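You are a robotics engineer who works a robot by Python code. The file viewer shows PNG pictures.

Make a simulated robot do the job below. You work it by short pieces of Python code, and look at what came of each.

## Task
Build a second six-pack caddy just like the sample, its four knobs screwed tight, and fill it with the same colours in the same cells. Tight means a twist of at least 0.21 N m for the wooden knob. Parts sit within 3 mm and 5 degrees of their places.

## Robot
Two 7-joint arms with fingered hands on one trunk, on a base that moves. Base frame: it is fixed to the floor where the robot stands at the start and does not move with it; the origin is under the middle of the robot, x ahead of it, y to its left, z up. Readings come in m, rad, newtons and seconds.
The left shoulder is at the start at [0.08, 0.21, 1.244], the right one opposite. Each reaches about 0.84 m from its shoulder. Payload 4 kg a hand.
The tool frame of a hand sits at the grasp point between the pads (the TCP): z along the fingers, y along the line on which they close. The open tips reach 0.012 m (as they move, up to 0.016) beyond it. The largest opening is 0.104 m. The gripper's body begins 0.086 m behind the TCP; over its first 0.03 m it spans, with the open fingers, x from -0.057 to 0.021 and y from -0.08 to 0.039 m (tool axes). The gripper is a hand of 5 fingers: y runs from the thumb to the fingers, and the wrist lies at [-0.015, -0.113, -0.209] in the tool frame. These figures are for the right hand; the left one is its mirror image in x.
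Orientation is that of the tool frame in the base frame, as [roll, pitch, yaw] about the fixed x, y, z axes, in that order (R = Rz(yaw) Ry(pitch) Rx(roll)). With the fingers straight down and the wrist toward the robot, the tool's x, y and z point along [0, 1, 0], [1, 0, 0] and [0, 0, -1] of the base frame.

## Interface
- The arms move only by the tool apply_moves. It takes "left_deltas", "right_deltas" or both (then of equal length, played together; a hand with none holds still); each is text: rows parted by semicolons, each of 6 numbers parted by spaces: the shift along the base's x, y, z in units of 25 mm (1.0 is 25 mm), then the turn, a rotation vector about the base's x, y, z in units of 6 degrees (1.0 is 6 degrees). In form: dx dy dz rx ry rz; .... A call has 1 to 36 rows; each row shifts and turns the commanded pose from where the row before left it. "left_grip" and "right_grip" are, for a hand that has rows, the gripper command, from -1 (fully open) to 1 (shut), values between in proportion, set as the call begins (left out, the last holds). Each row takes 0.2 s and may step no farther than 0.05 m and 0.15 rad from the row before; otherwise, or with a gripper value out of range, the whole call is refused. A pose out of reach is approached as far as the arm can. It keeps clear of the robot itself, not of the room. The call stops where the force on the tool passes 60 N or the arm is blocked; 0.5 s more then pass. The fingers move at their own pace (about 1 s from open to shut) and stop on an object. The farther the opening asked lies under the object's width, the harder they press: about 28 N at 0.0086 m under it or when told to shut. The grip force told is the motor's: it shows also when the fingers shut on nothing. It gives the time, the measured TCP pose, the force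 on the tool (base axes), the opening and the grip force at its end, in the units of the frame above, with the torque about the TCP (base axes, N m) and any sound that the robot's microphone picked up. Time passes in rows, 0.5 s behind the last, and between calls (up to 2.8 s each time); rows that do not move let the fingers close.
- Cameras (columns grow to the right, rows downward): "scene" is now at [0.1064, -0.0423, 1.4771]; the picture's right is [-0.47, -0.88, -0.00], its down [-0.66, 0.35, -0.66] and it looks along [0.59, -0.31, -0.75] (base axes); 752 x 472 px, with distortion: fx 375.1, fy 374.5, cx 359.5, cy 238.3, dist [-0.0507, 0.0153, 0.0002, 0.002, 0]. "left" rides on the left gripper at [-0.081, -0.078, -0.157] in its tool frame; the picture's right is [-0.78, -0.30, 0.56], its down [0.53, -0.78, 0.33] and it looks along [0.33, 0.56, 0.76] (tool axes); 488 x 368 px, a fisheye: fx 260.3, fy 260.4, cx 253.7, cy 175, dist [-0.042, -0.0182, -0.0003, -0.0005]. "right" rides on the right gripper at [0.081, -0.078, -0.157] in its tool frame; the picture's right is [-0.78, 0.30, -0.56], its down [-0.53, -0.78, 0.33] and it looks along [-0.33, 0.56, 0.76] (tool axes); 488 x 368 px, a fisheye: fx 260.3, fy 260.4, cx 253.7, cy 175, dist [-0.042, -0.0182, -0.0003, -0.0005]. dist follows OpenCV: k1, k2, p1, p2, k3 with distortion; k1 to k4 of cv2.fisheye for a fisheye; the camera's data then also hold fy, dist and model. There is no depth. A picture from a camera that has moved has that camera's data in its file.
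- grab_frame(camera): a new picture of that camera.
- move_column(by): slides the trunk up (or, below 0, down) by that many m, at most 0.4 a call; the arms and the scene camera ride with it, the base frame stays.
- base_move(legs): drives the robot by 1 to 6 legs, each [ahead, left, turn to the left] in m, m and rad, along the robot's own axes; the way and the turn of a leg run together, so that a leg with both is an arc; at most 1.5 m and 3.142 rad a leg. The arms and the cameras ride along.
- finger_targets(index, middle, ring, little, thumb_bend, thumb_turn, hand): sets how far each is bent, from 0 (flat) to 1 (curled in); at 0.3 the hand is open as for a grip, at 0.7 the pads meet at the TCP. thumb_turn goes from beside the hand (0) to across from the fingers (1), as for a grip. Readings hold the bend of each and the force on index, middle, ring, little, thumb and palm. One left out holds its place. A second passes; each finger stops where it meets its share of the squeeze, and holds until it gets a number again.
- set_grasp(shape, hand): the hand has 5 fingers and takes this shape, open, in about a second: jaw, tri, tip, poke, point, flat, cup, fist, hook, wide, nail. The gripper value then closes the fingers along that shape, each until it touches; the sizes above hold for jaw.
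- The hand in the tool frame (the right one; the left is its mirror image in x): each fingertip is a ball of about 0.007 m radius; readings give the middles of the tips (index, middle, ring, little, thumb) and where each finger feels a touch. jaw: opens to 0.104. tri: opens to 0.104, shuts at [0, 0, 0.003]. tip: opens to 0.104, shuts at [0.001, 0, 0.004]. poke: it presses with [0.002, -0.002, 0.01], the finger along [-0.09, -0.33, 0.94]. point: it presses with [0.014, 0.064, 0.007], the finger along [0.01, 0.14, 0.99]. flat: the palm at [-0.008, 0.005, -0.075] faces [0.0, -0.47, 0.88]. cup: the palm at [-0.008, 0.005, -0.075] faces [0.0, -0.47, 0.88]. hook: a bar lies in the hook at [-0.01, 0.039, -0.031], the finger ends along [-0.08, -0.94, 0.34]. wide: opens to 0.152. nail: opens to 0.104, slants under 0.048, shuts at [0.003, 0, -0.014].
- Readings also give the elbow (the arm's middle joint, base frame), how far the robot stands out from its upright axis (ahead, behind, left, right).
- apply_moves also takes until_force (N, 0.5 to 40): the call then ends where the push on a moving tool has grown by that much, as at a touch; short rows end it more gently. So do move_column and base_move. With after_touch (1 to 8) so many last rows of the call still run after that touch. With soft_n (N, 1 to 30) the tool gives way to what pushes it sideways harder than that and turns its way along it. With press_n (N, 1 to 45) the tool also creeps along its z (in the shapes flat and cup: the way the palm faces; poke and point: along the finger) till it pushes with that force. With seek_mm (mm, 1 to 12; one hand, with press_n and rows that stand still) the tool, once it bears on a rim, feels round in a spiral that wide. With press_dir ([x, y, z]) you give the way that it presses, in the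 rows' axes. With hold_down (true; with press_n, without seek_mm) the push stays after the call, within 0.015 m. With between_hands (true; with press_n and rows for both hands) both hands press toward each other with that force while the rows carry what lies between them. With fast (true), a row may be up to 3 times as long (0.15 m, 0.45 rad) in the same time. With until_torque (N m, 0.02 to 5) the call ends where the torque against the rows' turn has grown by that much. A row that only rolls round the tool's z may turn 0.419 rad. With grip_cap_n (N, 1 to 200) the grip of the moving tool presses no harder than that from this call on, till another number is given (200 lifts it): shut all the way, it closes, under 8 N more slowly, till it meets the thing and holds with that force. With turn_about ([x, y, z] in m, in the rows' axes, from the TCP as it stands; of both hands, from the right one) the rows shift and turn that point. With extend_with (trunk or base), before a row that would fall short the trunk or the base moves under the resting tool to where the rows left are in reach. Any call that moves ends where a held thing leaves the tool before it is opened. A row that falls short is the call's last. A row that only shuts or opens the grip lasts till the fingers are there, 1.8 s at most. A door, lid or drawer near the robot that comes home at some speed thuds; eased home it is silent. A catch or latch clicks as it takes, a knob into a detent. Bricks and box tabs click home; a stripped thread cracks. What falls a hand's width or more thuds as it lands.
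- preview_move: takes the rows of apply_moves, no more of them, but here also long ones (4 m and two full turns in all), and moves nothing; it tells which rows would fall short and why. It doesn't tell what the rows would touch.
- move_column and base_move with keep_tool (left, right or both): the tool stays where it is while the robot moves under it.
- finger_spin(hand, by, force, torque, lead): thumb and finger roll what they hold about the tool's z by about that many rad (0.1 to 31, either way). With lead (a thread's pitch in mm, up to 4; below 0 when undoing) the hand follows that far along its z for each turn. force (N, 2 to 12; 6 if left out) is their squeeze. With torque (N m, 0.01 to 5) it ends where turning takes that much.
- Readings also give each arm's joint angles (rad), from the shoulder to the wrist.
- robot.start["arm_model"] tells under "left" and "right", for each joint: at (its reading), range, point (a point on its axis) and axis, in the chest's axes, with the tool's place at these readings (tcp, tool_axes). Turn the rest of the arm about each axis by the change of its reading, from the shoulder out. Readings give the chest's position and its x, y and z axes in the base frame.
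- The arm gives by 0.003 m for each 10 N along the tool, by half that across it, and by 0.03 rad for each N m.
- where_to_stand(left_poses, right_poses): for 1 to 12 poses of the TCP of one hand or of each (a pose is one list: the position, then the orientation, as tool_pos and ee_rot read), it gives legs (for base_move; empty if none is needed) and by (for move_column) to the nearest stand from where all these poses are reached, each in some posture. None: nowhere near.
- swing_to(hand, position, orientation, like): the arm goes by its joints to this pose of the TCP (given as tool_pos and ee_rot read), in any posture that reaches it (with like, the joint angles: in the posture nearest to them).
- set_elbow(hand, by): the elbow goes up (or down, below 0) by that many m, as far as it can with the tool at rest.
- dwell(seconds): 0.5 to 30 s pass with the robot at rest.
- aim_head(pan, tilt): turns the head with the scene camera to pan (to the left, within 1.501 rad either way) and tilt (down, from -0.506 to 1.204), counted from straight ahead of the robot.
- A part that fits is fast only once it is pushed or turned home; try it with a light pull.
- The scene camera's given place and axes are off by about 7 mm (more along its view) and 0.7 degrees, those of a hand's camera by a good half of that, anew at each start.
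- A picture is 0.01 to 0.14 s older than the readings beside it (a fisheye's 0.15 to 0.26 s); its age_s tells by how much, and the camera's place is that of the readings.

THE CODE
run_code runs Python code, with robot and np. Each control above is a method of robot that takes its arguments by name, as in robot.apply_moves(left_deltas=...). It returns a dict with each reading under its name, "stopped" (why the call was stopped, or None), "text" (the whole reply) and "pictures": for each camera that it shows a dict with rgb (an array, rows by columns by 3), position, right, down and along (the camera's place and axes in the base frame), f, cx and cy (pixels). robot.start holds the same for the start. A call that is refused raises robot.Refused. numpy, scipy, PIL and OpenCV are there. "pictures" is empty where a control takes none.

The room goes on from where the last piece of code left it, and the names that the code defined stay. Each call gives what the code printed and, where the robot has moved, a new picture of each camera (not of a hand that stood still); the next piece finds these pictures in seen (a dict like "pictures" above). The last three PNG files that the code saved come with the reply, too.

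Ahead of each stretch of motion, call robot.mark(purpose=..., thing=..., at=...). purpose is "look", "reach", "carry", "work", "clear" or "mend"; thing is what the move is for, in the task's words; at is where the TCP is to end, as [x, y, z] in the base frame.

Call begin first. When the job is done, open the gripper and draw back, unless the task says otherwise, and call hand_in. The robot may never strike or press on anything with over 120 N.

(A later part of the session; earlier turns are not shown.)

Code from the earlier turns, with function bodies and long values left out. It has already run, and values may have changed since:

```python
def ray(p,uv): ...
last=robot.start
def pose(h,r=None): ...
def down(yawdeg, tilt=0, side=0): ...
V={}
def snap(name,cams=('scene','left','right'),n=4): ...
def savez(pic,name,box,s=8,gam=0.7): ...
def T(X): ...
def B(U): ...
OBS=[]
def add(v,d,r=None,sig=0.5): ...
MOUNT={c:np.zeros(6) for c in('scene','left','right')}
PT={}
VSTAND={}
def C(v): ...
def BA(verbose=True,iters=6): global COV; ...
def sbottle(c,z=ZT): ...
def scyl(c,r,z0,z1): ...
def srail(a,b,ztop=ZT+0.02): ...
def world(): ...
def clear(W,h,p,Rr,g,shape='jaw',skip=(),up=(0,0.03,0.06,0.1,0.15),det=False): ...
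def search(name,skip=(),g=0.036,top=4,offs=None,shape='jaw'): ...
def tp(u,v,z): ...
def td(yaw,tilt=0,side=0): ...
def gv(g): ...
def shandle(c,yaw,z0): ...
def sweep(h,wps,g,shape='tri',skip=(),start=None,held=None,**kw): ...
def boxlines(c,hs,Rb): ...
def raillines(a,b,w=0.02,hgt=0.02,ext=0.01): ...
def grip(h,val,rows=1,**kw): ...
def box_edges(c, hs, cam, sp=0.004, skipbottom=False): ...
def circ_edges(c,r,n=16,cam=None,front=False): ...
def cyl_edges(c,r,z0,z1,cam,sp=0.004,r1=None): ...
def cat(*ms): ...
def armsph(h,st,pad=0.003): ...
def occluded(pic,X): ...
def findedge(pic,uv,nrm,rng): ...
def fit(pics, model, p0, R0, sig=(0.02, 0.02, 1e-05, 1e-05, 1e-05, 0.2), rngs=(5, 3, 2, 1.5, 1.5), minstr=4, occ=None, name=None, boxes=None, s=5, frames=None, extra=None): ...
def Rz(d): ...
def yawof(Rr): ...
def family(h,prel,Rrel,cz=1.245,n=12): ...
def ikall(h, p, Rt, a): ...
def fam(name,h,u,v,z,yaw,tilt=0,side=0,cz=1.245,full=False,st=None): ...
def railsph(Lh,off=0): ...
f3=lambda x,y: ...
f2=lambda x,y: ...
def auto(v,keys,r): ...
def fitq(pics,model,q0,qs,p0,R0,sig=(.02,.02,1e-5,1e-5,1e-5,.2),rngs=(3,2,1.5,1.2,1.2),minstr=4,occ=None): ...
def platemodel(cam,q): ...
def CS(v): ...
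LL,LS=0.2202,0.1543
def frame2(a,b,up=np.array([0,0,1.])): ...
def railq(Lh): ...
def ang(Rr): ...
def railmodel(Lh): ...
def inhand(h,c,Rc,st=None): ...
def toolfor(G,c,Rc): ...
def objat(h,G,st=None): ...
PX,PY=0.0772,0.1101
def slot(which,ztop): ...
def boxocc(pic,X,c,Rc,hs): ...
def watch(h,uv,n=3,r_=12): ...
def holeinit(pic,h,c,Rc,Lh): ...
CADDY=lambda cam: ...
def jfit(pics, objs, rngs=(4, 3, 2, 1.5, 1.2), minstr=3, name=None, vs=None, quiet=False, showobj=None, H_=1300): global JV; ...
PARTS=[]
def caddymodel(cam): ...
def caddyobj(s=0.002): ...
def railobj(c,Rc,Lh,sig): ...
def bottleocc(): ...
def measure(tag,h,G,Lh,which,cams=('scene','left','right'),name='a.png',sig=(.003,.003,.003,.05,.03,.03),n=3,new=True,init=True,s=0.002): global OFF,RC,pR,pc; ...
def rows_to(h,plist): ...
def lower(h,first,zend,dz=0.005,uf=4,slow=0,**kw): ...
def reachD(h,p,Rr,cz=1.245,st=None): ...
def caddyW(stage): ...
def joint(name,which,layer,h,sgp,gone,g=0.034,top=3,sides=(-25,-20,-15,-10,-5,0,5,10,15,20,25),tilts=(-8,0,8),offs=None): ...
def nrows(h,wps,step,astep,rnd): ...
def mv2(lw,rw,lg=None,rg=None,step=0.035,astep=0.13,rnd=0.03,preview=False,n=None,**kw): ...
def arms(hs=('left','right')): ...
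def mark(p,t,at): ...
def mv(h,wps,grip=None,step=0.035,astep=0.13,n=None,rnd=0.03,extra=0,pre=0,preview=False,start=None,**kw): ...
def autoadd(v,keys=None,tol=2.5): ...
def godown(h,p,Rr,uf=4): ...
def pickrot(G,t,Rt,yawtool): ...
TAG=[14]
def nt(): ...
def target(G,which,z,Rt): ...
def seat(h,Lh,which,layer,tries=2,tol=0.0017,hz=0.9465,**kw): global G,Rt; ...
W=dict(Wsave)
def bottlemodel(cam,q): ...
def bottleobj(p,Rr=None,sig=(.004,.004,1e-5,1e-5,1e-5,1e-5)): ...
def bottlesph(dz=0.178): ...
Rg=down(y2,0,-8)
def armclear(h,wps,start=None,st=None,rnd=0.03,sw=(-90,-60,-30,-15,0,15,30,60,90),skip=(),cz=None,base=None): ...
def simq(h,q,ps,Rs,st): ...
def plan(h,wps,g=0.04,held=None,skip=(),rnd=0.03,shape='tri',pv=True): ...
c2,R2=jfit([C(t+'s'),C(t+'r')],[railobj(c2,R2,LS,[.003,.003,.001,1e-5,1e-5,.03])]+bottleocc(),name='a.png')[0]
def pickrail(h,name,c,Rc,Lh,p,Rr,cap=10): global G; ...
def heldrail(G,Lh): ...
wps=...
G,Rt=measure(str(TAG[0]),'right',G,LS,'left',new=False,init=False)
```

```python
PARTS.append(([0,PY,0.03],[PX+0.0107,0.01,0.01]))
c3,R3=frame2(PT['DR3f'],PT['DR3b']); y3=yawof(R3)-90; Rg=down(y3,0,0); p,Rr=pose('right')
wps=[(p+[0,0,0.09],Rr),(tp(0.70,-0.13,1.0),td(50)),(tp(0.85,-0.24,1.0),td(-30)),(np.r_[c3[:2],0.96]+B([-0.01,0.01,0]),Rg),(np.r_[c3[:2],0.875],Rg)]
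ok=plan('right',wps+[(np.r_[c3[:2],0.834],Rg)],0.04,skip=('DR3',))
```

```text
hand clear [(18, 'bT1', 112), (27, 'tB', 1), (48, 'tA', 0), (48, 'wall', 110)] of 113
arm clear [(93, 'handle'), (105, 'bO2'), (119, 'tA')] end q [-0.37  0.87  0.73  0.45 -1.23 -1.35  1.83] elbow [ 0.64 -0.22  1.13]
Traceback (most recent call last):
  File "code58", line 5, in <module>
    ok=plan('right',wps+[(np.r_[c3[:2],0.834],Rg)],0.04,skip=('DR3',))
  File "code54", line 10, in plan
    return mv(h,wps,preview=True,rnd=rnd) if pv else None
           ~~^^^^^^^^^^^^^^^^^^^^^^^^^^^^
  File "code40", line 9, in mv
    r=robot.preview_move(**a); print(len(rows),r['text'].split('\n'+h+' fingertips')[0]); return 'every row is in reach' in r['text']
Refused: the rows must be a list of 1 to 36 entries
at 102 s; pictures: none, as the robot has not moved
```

```python
mark('clear','short dark rail',p+[0,0,0.11])
mv('right',[(p+[0,0,0.08],Rr),(tp(0.61,-0.075,0.985),td(100,0,-6))],grip=gv(0.038),pre=1)
wps=[(tp(0.72,-0.14,1.0),td(45)),(tp(0.85,-0.24,1.0),td(-30)),(np.r_[c3[:2],0.96]+B([-0.01,0.01,0]),Rg),(np.r_[c3[:2],0.875],Rg)]
mark('reach','short dark rail',np.r_[c3[:2],0.834])
if plan('right',wps,0.04,skip=('DR3',)):
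    mv('right',wps); arms(('right',))
    t=nt(); snap(t,('scene','right'),3)
    c3,R3=jfit([C(t+'s'),C(t+'r')],[railobj(c3,R3,LS,[.003,.003,.001,1e-5,1e-5,.03])]+bottleocc(),name='a.png')[0]; print(T(c3),yawof(R3),inhand('right',c3,R3)[0])
```

```text
t 105.5 stopped: None
  right pos [ 0.5714 -0.2265  0.982 ] rot [-3.141  0.112  3.059] F [0.2, 0.3, -0.1] T [0.0, 0.01, 0.03] gap 0.0362 gf 0.1 ff [0.2, 0.0, 0.1, 0.0, 0.0, 0.1]
hand clear [(18, 'bT1', 94), (48, 'wall', 94), (59, 'tB', 4), (70, 'k4', 94)] of 95
arm clear [(97, 'handle'), (117, 'bO2'), (119, 'tA')] end q [-0.44  0.86  0.74  0.65 -1.2  -1.44  1.71] elbow [ 0.63 -0.2   1.12]
33 every row is in reach
t 112.6 stopped: None
  right pos [ 0.8255 -0.5543  0.878 ] rot [-3.14  -0.003 -0.282] F [0.2, -0.4, -0.2] T [-0.01, -0.01, -0.02] gap 0.0362 gf 0.1 ff [0.1, 0.0, 0.0, 0.0, 0.0, 0.0]
   right q [-0.463, 0.84, 0.742, 0.703, -1.183, -1.457, 1.688] elbow [ 0.626 -0.205  1.12 ] tcp [ 0.939 -0.327  0.878] chest 1.3297
 obj 0 dx [-1.2 -1.7 -0.1 -0.  -0.  -0.1] sd [1.  1.1 0.9 0.  0.  0.3] [('r', 96, 0.15)]
[ 0.9378 -0.3293  0.8387] -16.169647167467136 [-0.0014  0.0027  0.0393]
at 113 s; pictures: scene, right, a.png
```

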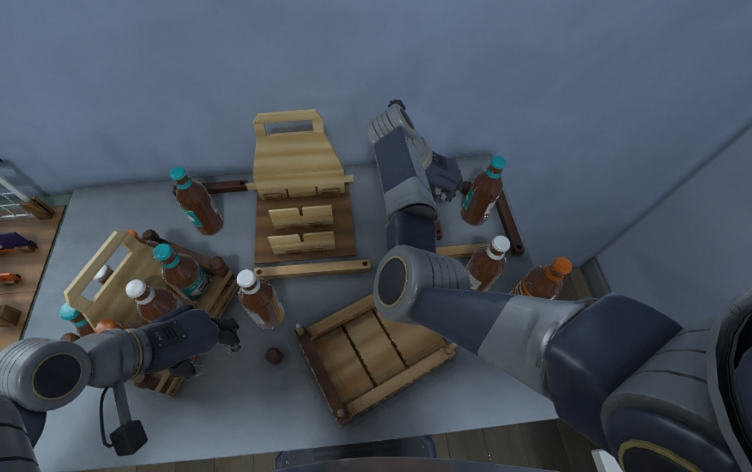

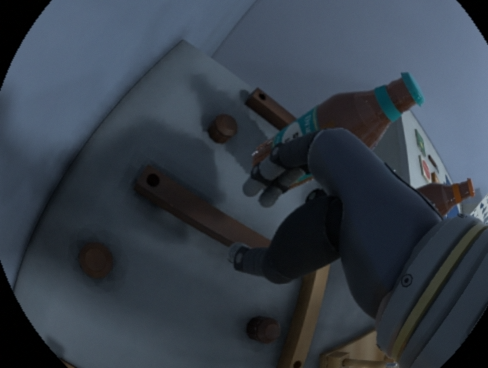

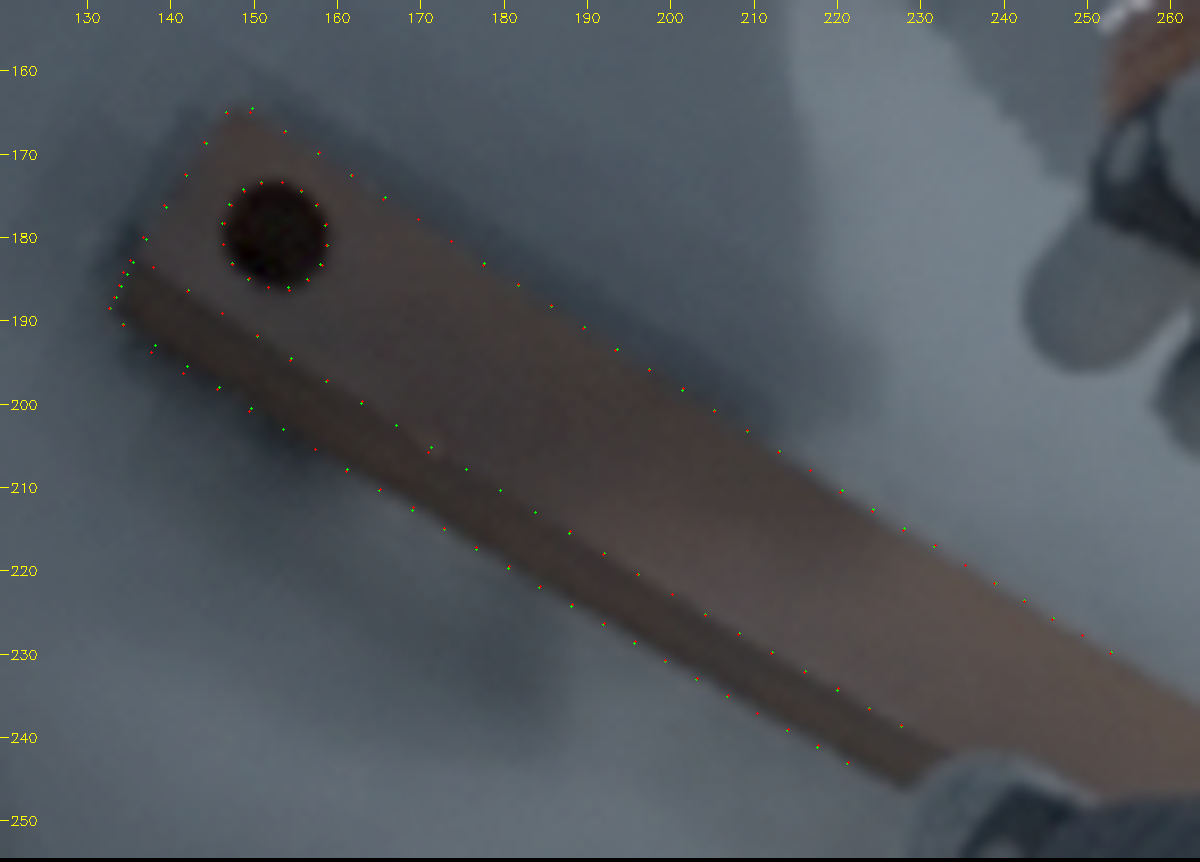

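```python
TK=t
add(t+'r',{'DR3b':(152.5,180)},9); add(t+'r',{'DR4b':(262,97)},5); add(t+'r',{'LR3l':(298,365)},sig=2); OBS.pop(); VSTAND[t+'r']=1
if pickrail('right','DR3',c3,R3,LS,np.r_[c3[:2],0.8335],down(yawof(R3)-90)):
    end=pickrot(G,*slot('right',0.951),-67); p,Rr=pose('right')
    wps=[(p+[0,0,0.05]+B([0,0.005,0]),Rr),(tp(0.88,-0.27,0.975),td(-86)),(end[0]+[0,0,0.028]+B([0.03,0.02,0]),end[1]),end]
    ok=plan('right',wps,0.02,heldrail(G,LS))
```

```text
t 114.8 stopped: None
  right pos [ 0.8227 -0.5571  0.8332] rot [ 3.141 -0.001 -0.28 ] F [0.0, -1.2, -1.1] T [0.0, 0.01, 0.02] gap 0.0362 gf 0.1 ff [0.0, 0.1, 0.0, 0.0, 0.1, 0.0]
t 116.1 stopped: None
  right pos [ 0.8227 -0.557   0.8332] rot [-3.14  -0.001 -0.28 ] F [0.1, -0.7, 0.9] T [0.01, -0.01, -0.02] gap 0.0152 gf 9.9 ff [3.0, 1.3, 0.1, 0.0, 4.5, 0.1]
[[0.0094, 0.0068, 0.0042], [-0.0089, 0.0084, 0.0037], None, None, [-0.0002, -0.0112, 0.0034]]
 obj 0 dx [ 0.9  1.   0.   0.1 -0.   0.3] sd [0.9 1.  0.9 1.  0.  0.3] [('r', 75, 0.16)]
[ 0.0016 -0.0017 -0.0055] [179.97  -0.07  -0.18]
hand clear [(20, 'bT1', 0), (41, 'tC', 28), (50, 'wall', 3), (52, 'bO2', 39)] of 40
held clear [(3, 'tD', 39), (4, 'tC', 39), (24, 'LR3', 1), (44, 'bO2', 39)]
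arm clear [(97, 'handle'), (113, 'tA'), (115, 'bO2')] end q [-1.4  -0.12  0.65  2.02 -0.61 -2.01  1.66] elbow [ 0.42 -0.36  1.03]
14 every row is in reach
at 116 s; pictures: scene, right, a.png
```

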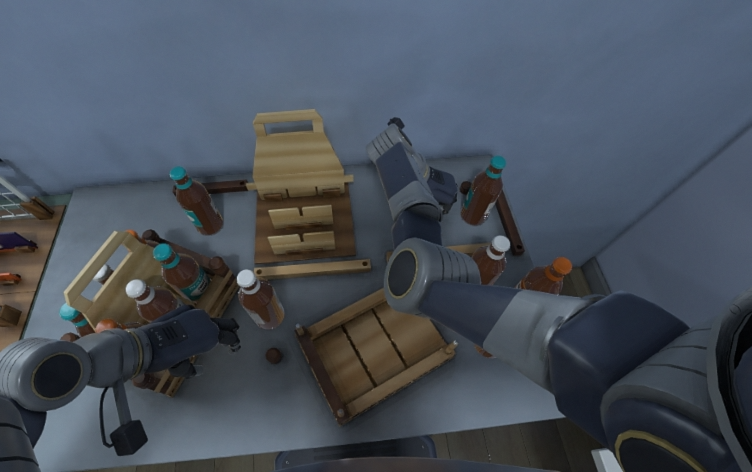

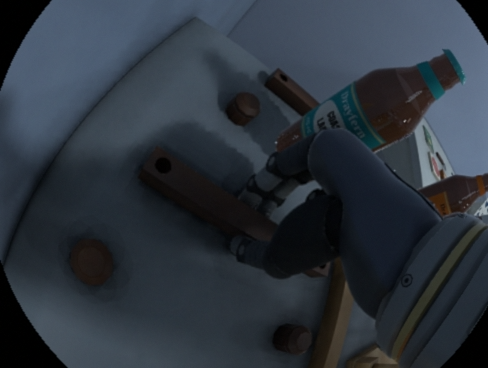

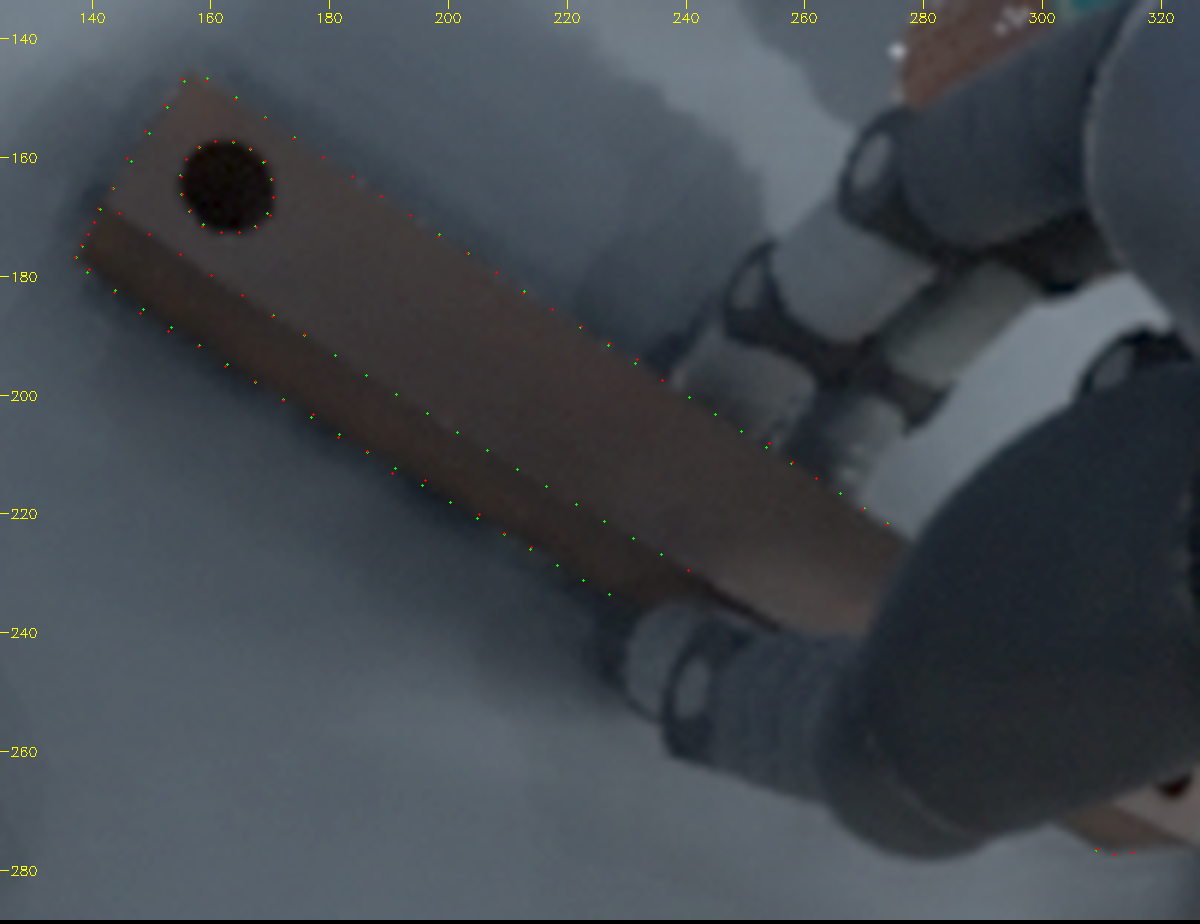

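```python
mark('carry','short dark rail',toolfor(G,*slot('right',0.87))[0])
mv('right',wps,step=0.03,pre=1); arms(('right',))
G,Rt=measure(nt(),'right',G,LS,'right',init=False)
```

```text
t 121.1 stopped: None
  right pos [ 0.5829 -0.4238  0.9463] rot [3.138 0.001 0.137] F [0.0, -0.5, 0.3] T [0.0, -0.01, 0.0] gap 0.015 gf 9.9 ff [6.0, 4.0, 0.0, 0.0, 9.9, 0.1]
   right q [-1.785, 1.281, 2.159, 2.019, -1.632, -0.796, 1.091] elbow [ 0.363 -0.028  1.254] tcp [ 0.671 -0.262  0.946] chest 1.3266
 obj 0 dx [-0.1 -0.4 -0.7 -1.  -0.5  0.3] sd [0.6 0.7 0.9 1.  0.6 0.3] [('s', 70, 0.11), ('l', 19, 0.27), ('r', 81, 0.19)]
 obj 1 dx [ 0.3 -0.8  0.   0.   0.  -0.1] sd [0.6 0.6 0.  0.  0.  0.1] [('s', 179, 0.27), ('l', 564, 0.24), ('r', 294, 0.28)]
rail [ 0.5842 -0.4224  0.9511] [-1.19 -0.35  8.38] plate [ 0.5693 -0.3135  0.8306] 8.13
 hole bottom vs post (along,across,z) [-0.5  0.1] 0.9315
 hole bottom vs post (along,across,z) [-0.5 -0.6] 0.9306
at 121 s; pictures: scene, right, a.png
```

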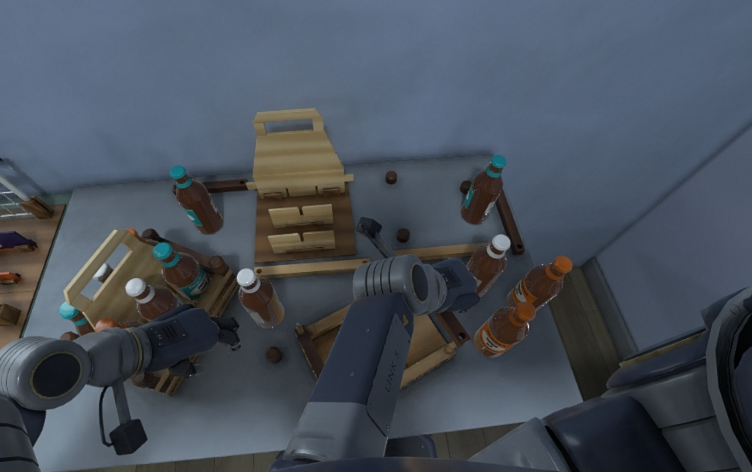

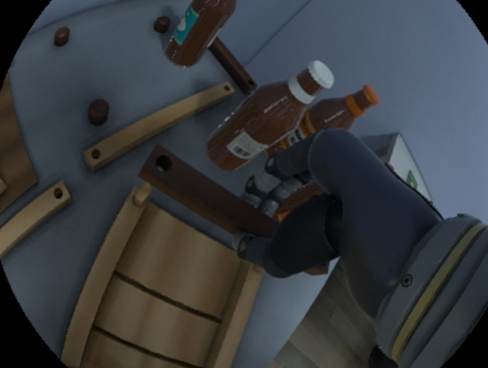

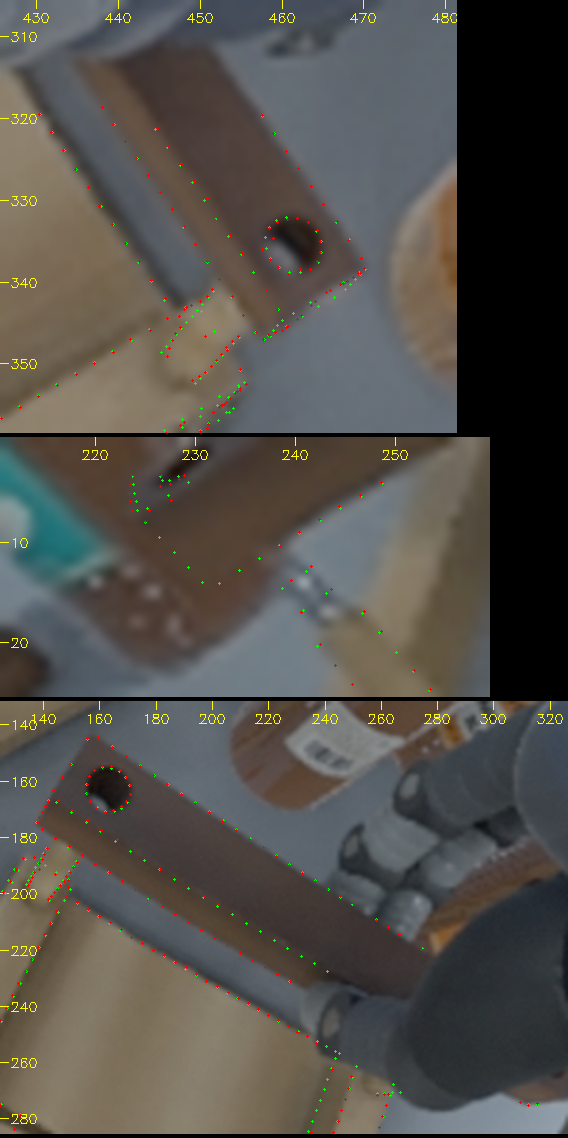

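```python
p,Rr=pose('right')
if mv('right',[(p-[0,0,0.084],Rr)],preview=True):
    seat('right',LS,'right',2); arms(('right',))
t=nt(); snap(t,n=3); savez(V[t+'s'],'c.png',(280,250,480,430),6,0.6)
```

```text
3 every row is in reach
t 125.9 stopped: stopped in row 20 (right hand): the force on the tool changed by as much as was asked; the commanded pose now lies on the row's line, as far along as the tool got
  right pos [ 0.5821 -0.424   0.865 ] rot [-3.135  0.004  0.138] F [0.8, 0.2, -0.1] T [-0.05, -0.01, 0.0] gap 0.0148 gf 10.3 ff [6.8, 3.7, 0.1, 0.0, 10.0, 0.1]
rail top [ 0.5834 -0.4226  0.8698] want 0.8695
   right q [-1.73, 1.141, 2.323, 1.801, -1.592, -0.663, 1.222] elbow [ 0.382 -0.037  1.221] tcp [ 0.671 -0.262  0.865] chest 1.3308
at 126 s; pictures: scene, right, c.png
```

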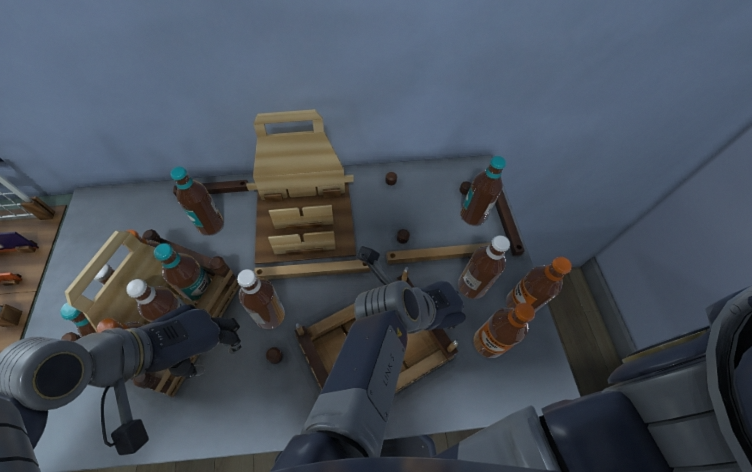

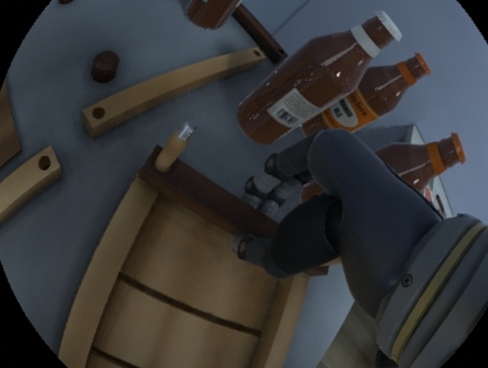

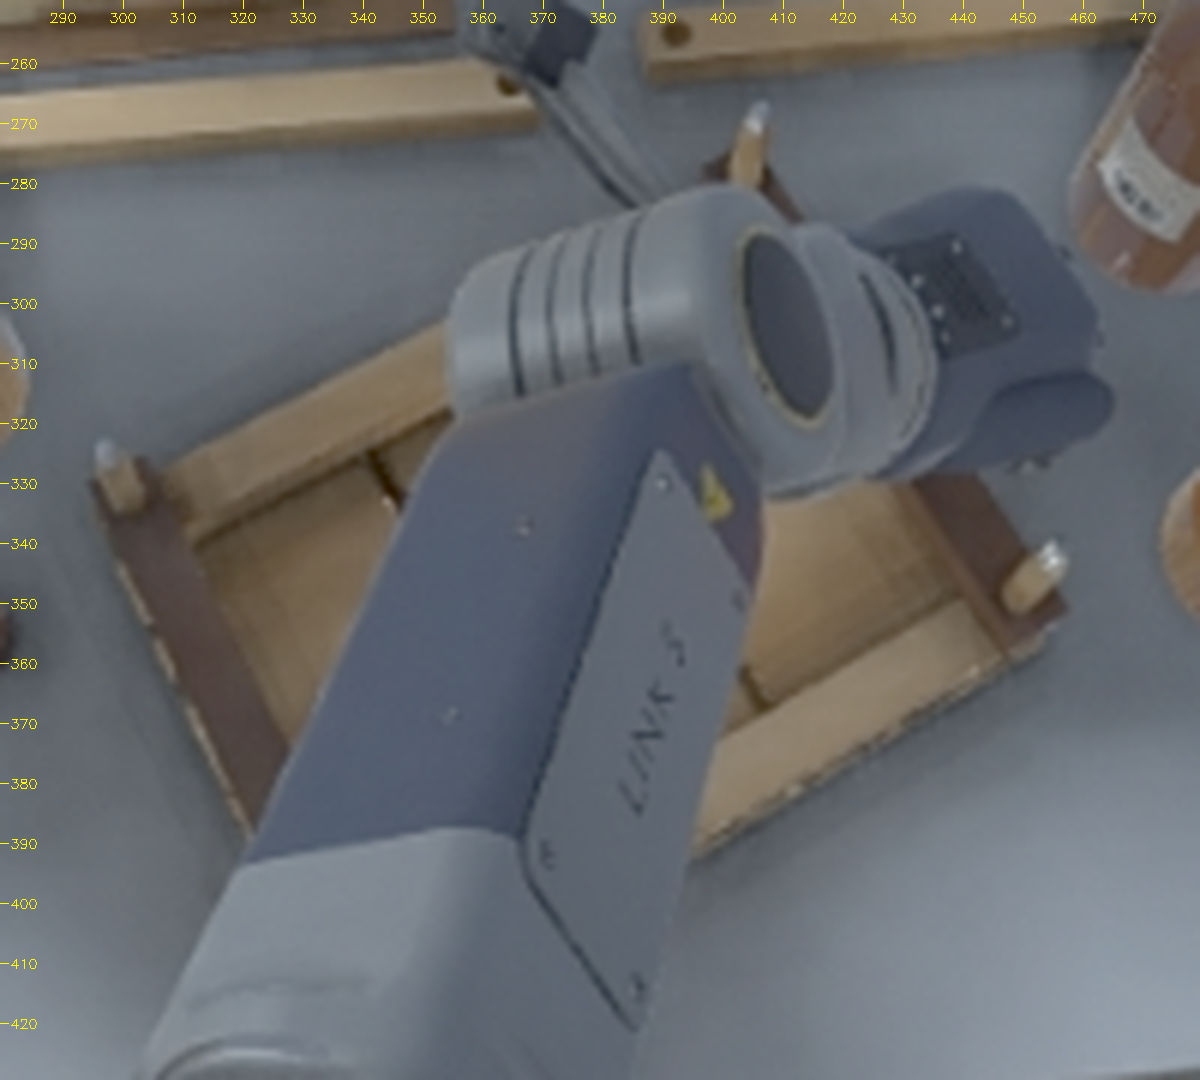

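```python
PARTS.append(([0,-PY,0.03],[PX+0.0107,0.01,0.01]))
BA(False); print({c:np.round(m*1000,1) for c,m in MOUNT.items()})
print(sorted(V,key=lambda k:(int(k[:-1]),k[-1])))
savez(V['11l'],'a.png',(120,0,300,130),8,0.6)
savez(V['10l'],'b.png',(170,10,330,170),8,0.6)
savez(V['22r'] if '22r' in V else V['21r'],'c.png',(170,0,400,180),6,0.6)
```

```text
{'scene': array([1.4, 2.8, 0.9, 1.4, 6.5, 1. ]), 'left': array([-0.2,  3.8,  1.3, -4.7,  1.2,  4.8]), 'right': array([-0.1,  0.5, -3.3,  0.8, -1.9, -9.8])}
['0l', '0r', '0s', '1l', '1r', '1s', '2l', '2s', '3l', '3s', '4l', '4s', '5l', '5s', '6l', '6r', '6s', '7l', '7r', '7s', '8l', '8r', '8s', '9l', '9r', '9s', '10l', '10r', '10s', '11l', '11r', '11s', '12l', '12r', '12s', '13r', '13s', '14l', '14r', '14s', '15l', '15r', '15s', '16l', '16r', '16s', '17r', '17s', '18r', '19r', '19s', '20l', '20r', '20s', '21l', '21r', '21s', '22r', '22s', '23r', '23s', '24l', '24r', '24s', '25l', '25r', '25s', '26l', '26r', '26s', '27r', '27s', '28r', '28s', '29l', '29r', '29s', '30l', '30r', '30s']
at 126 s; pictures: a.png, b.png, c.png
```

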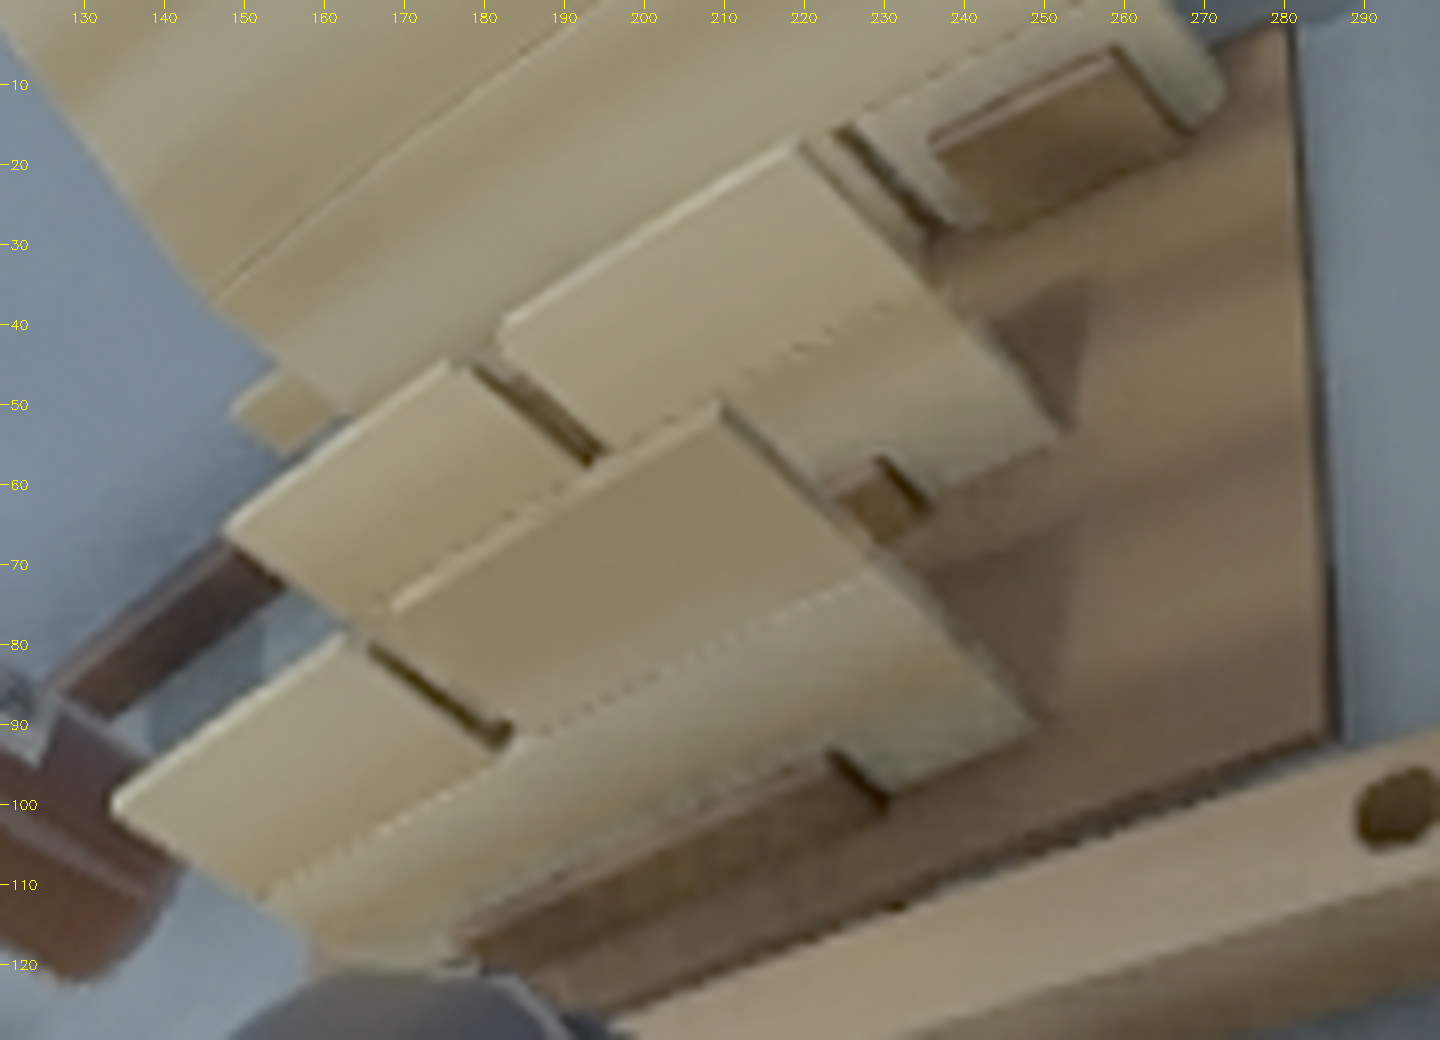

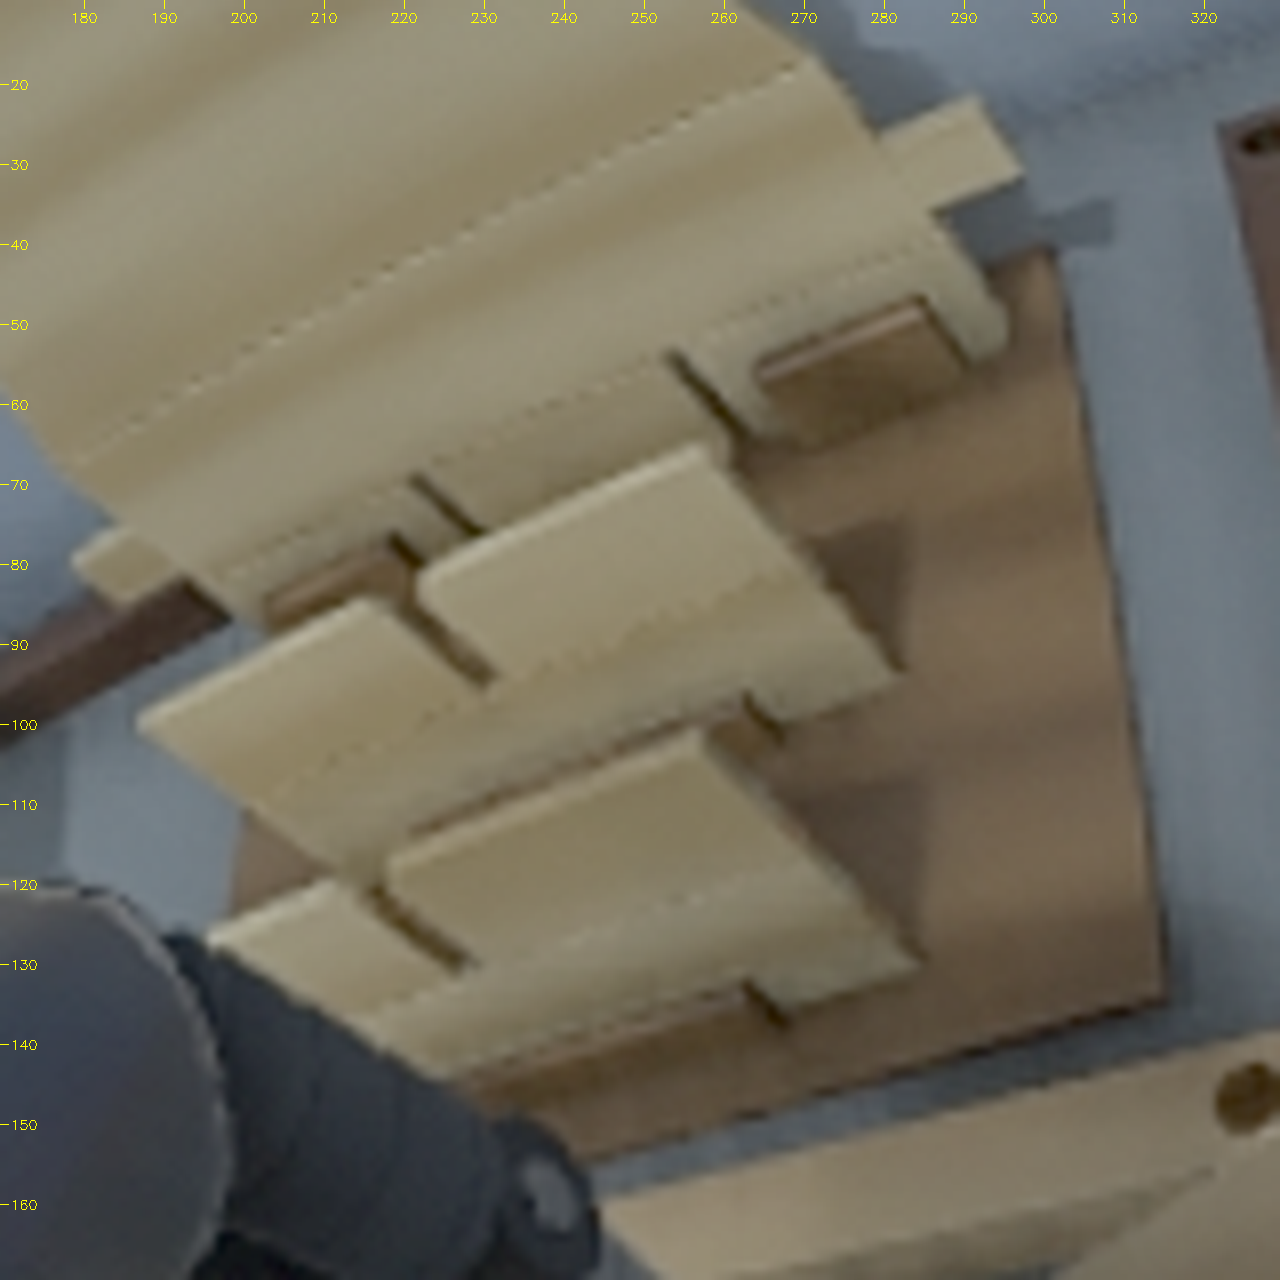

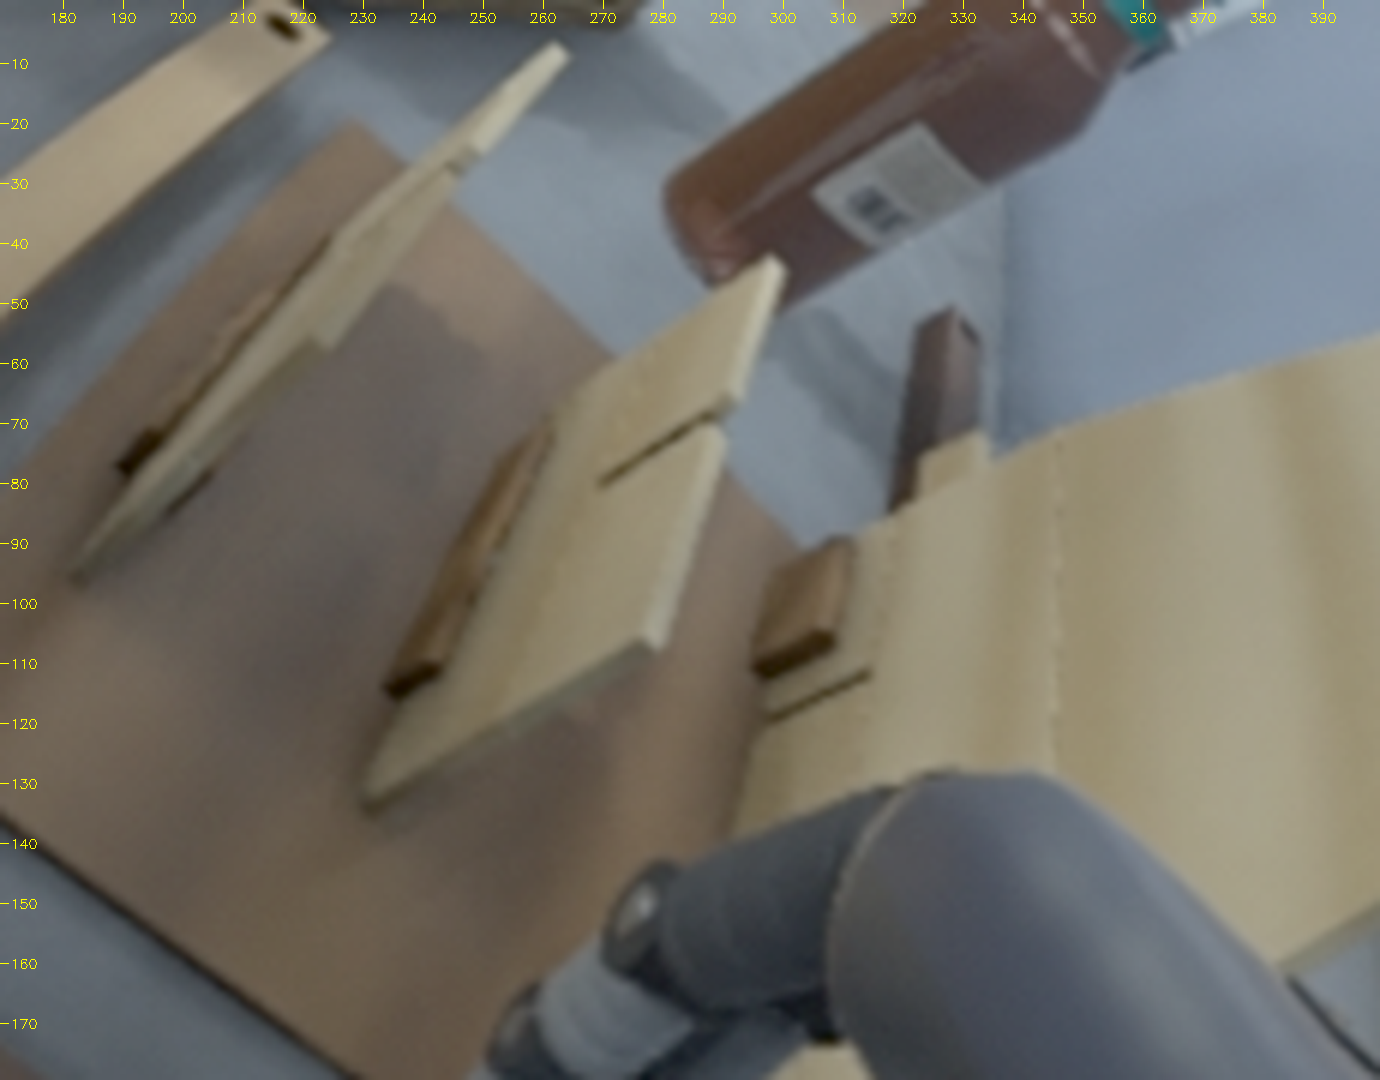

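```python
def poly_edges(poly,t,cam,sp=0.004,closed=True,skip=None):
    # outline in x,z (counter-clockwise seen from -y), extruded +-t/2 in y
    P=[];Tn=[];poly=np.array(poly,float);n=len(poly); fs=1 if cam[1]>0 else -1; edge_on=abs(cam[1])<t/2
    for i in range(n if closed else n-1):
        a,b=poly[i],poly[(i+1)%n]; e=b-a; Ln=np.linalg.norm(e)
        if Ln<0.005: continue
        e=e/Ln; nr=np.array([e[1],-e[0]]); vis=(cam[[0,2]]-a)@nr>0; m=max(2,int(Ln/sp+0.3))
        for s in ([fs,-fs] if vis else ([] if edge_on else [fs])):
            for k in (np.arange(m)+.5)/m:
                q=a+(b-a)*k
                if skip and skip(q): continue
                P.append(np.array([q[0],s*t/2,q[1]]));Tn.append(np.array([e[0],0,e[1]]))
    return P,Tn
def divpoly(q):
    w,h,t,sw,sd=q; c=0.002
    return [(-w/2,-h),(w/2,-h),(w/2,0),(sw/2+c,0),(sw/2,-c*1.5),(sw/2,-sd),(-sw/2,-sd),(-sw/2,-c*1.5),(-sw/2-c,0),(-w/2,0)]
def divmodel(cam,q,stand=True): return cat(poly_edges(divpoly(q),q[2],cam,skip=(lambda p:abs(p[0])<0.04 and p[1]<-0.06) if stand else None))
vs=['7l','10l','11l','17r','19r','22r','23r','12s','20s','7r','0l']
DQ=np.array([.131,.068,.0045,.006,.034]); DIV={}
for k,u in(('div1',0.8515),('div2',0.9195)):
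    a,Ra,q=fitq([CS(v) for v in vs],divmodel,DQ,[.003,.003,.002,.002,.003],tp(u,-0.034,0.894),Rz(90-14.7),sig=(.004,.004,.003,.05,1e-5,.03),rngs=(4,3,2,1.5,1.2,1.2)); DIV[k]=(a,Ra); print(k,T(a),ang(Ra)); DQ=q
def divobj(p,Rr,sig,stand=True): return dict(model=lambda cam:divmodel(cam,DQ,stand),p=p,R=Rr,sig=list(sig),occ=[([s*(DQ[0]+DQ[3])/4,0,-DQ[1]/2],[(DQ[0]-DQ[3])/4,DQ[2]/2,DQ[1]/2]) for s in(1,-1)])
o=jfit([C(v) for v in('11l','22r','17r','20s')],[divobj(*DIV[k],(.002,.002,.002,.03,1e-5,.02)) for k in DIV],name='a.png',H_=1700)
for (a,Ra) in o: print(T(a),ang(Ra))
```

```text
dx [-1.2 -0.3  2.3] [ 0.15 -0.   -0.29] q [131.7  69.7   3.8   6.7  31.8] +- [0.3 0.5 0.1 0.3 0.7] med 0.3 1195
div1 [ 0.8518 -0.0352  0.8963] [ 0.15  0.   75.01]
dx [-0.9  0.6  1.4] [ 3.3   0.   -0.29] q [132.4  69.3   0.2   7.6  31.3] +- [0.3 0.4 0.1 0.4 0.5] med 0.31 1504
div2 [ 0.9189 -0.0349  0.8954] [ 3.3   0.01 75.01]
 obj 0 dx [ 1.8 -1.1 -0.3  0.5  0.   0.1] sd [0.7 0.6 0.7 0.4 0.  0.2] [('l', 132, 0.15), ('r', 85, 0.21), ('r', 78, 0.1), ('s', 150, 0.14)]
 obj 1 dx [ 0.7  1.1  0.4 -0.4  0.   0.1] sd [0.7 0.7 0.8 0.4 0.  0.2] [('l', 126, 0.12), ('r', 99, 0.14), ('r', 113, 0.13), ('s', 150, 0.13)]
[ 0.8529 -0.0335  0.896 ] [ 0.7 -0.  75.1]
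[ 0.9178 -0.0342  0.8959] [ 2.88  0.   75.08]
at 126 s; pictures: a.png
```

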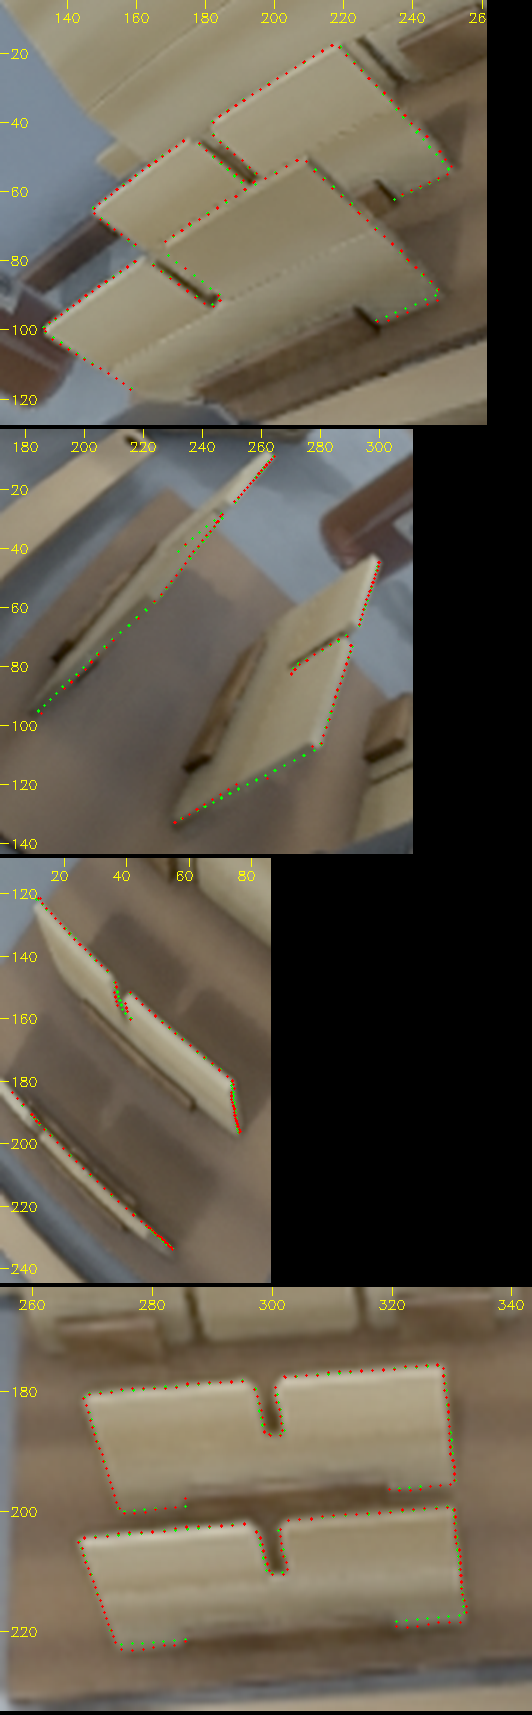

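```python
def poly_edges(poly,t,cam,sp=0.004,closed=True,skip=None):
    P=[];Tn=[];poly=np.array(poly,float);n=len(poly); fs=1 if cam[1]>0 else -1; edge_on=abs(cam[1])<t/2
    for i in range(n if closed else n-1):
        a,b=poly[i],poly[(i+1)%n]; e=b-a; Ln=np.linalg.norm(e)
        if Ln<0.005: continue
        e=e/Ln; nr=np.array([e[1],-e[0]]); vis=(cam[[0,2]]-a)@nr>0; m=max(2,int(Ln/sp+0.3))
        for s in (([1,-1] if vis else []) if edge_on else ([-fs] if vis else [fs])):
            for k in (np.arange(m)+.5)/m:
                q=a+(b-a)*k
                if skip and skip(q): continue
                P.append(np.array([q[0],s*t/2,q[1]]));Tn.append(np.array([e[0],0,e[1]]))
    return P,Tn
DQ=np.array([.131,.0697,.004,.0065,.032])
for k in DIV:
    a,Ra,q=fitq([CS(v) for v in vs],divmodel,DQ,[.003,.003,.002,.002,.003],*DIV[k],sig=(.004,.004,.003,.05,1e-5,.03),rngs=(2,1.5,1.2,1.2)); DIV[k]=(a,Ra); print(k,T(a),ang(Ra))
savez(V['16r'],'a.png',(130,180,310,310),8,0.55)
savez(V['17r'],'b.png',(0,0,170,190),7,0.6)
def onplane(pic,uv,p0,n): d=ray(pic,uv); return pic['position']+d*((p0-pic['position'])@n)/(d@n)
savez(V['20s'],'c.png',(235,100,365,215),10,0.7)
```

```text
dx [ 0.1 -0.1 -0.9] [ 0.15  0.   -0.06] q [131.4  68.4   4.3   6.9  32.2] +- [0.3 0.5 0.2 0.4 0.7] med 0.21 747
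div1 [ 0.852  -0.0351  0.8954] [ 0.3   0.   74.95]
dx [-0.3  1.7 -0.1] [-2.42  0.   -0.18] q [130.7  68.6   3.6   7.1  32.8] +- [0.4 0.5 0.3 0.5 0.7] med 0.27 929
div2 [ 0.9171 -0.0351  0.8954] [ 0.88  0.01 74.83]
at 126 s; pictures: a.png, b.png, c.png
```

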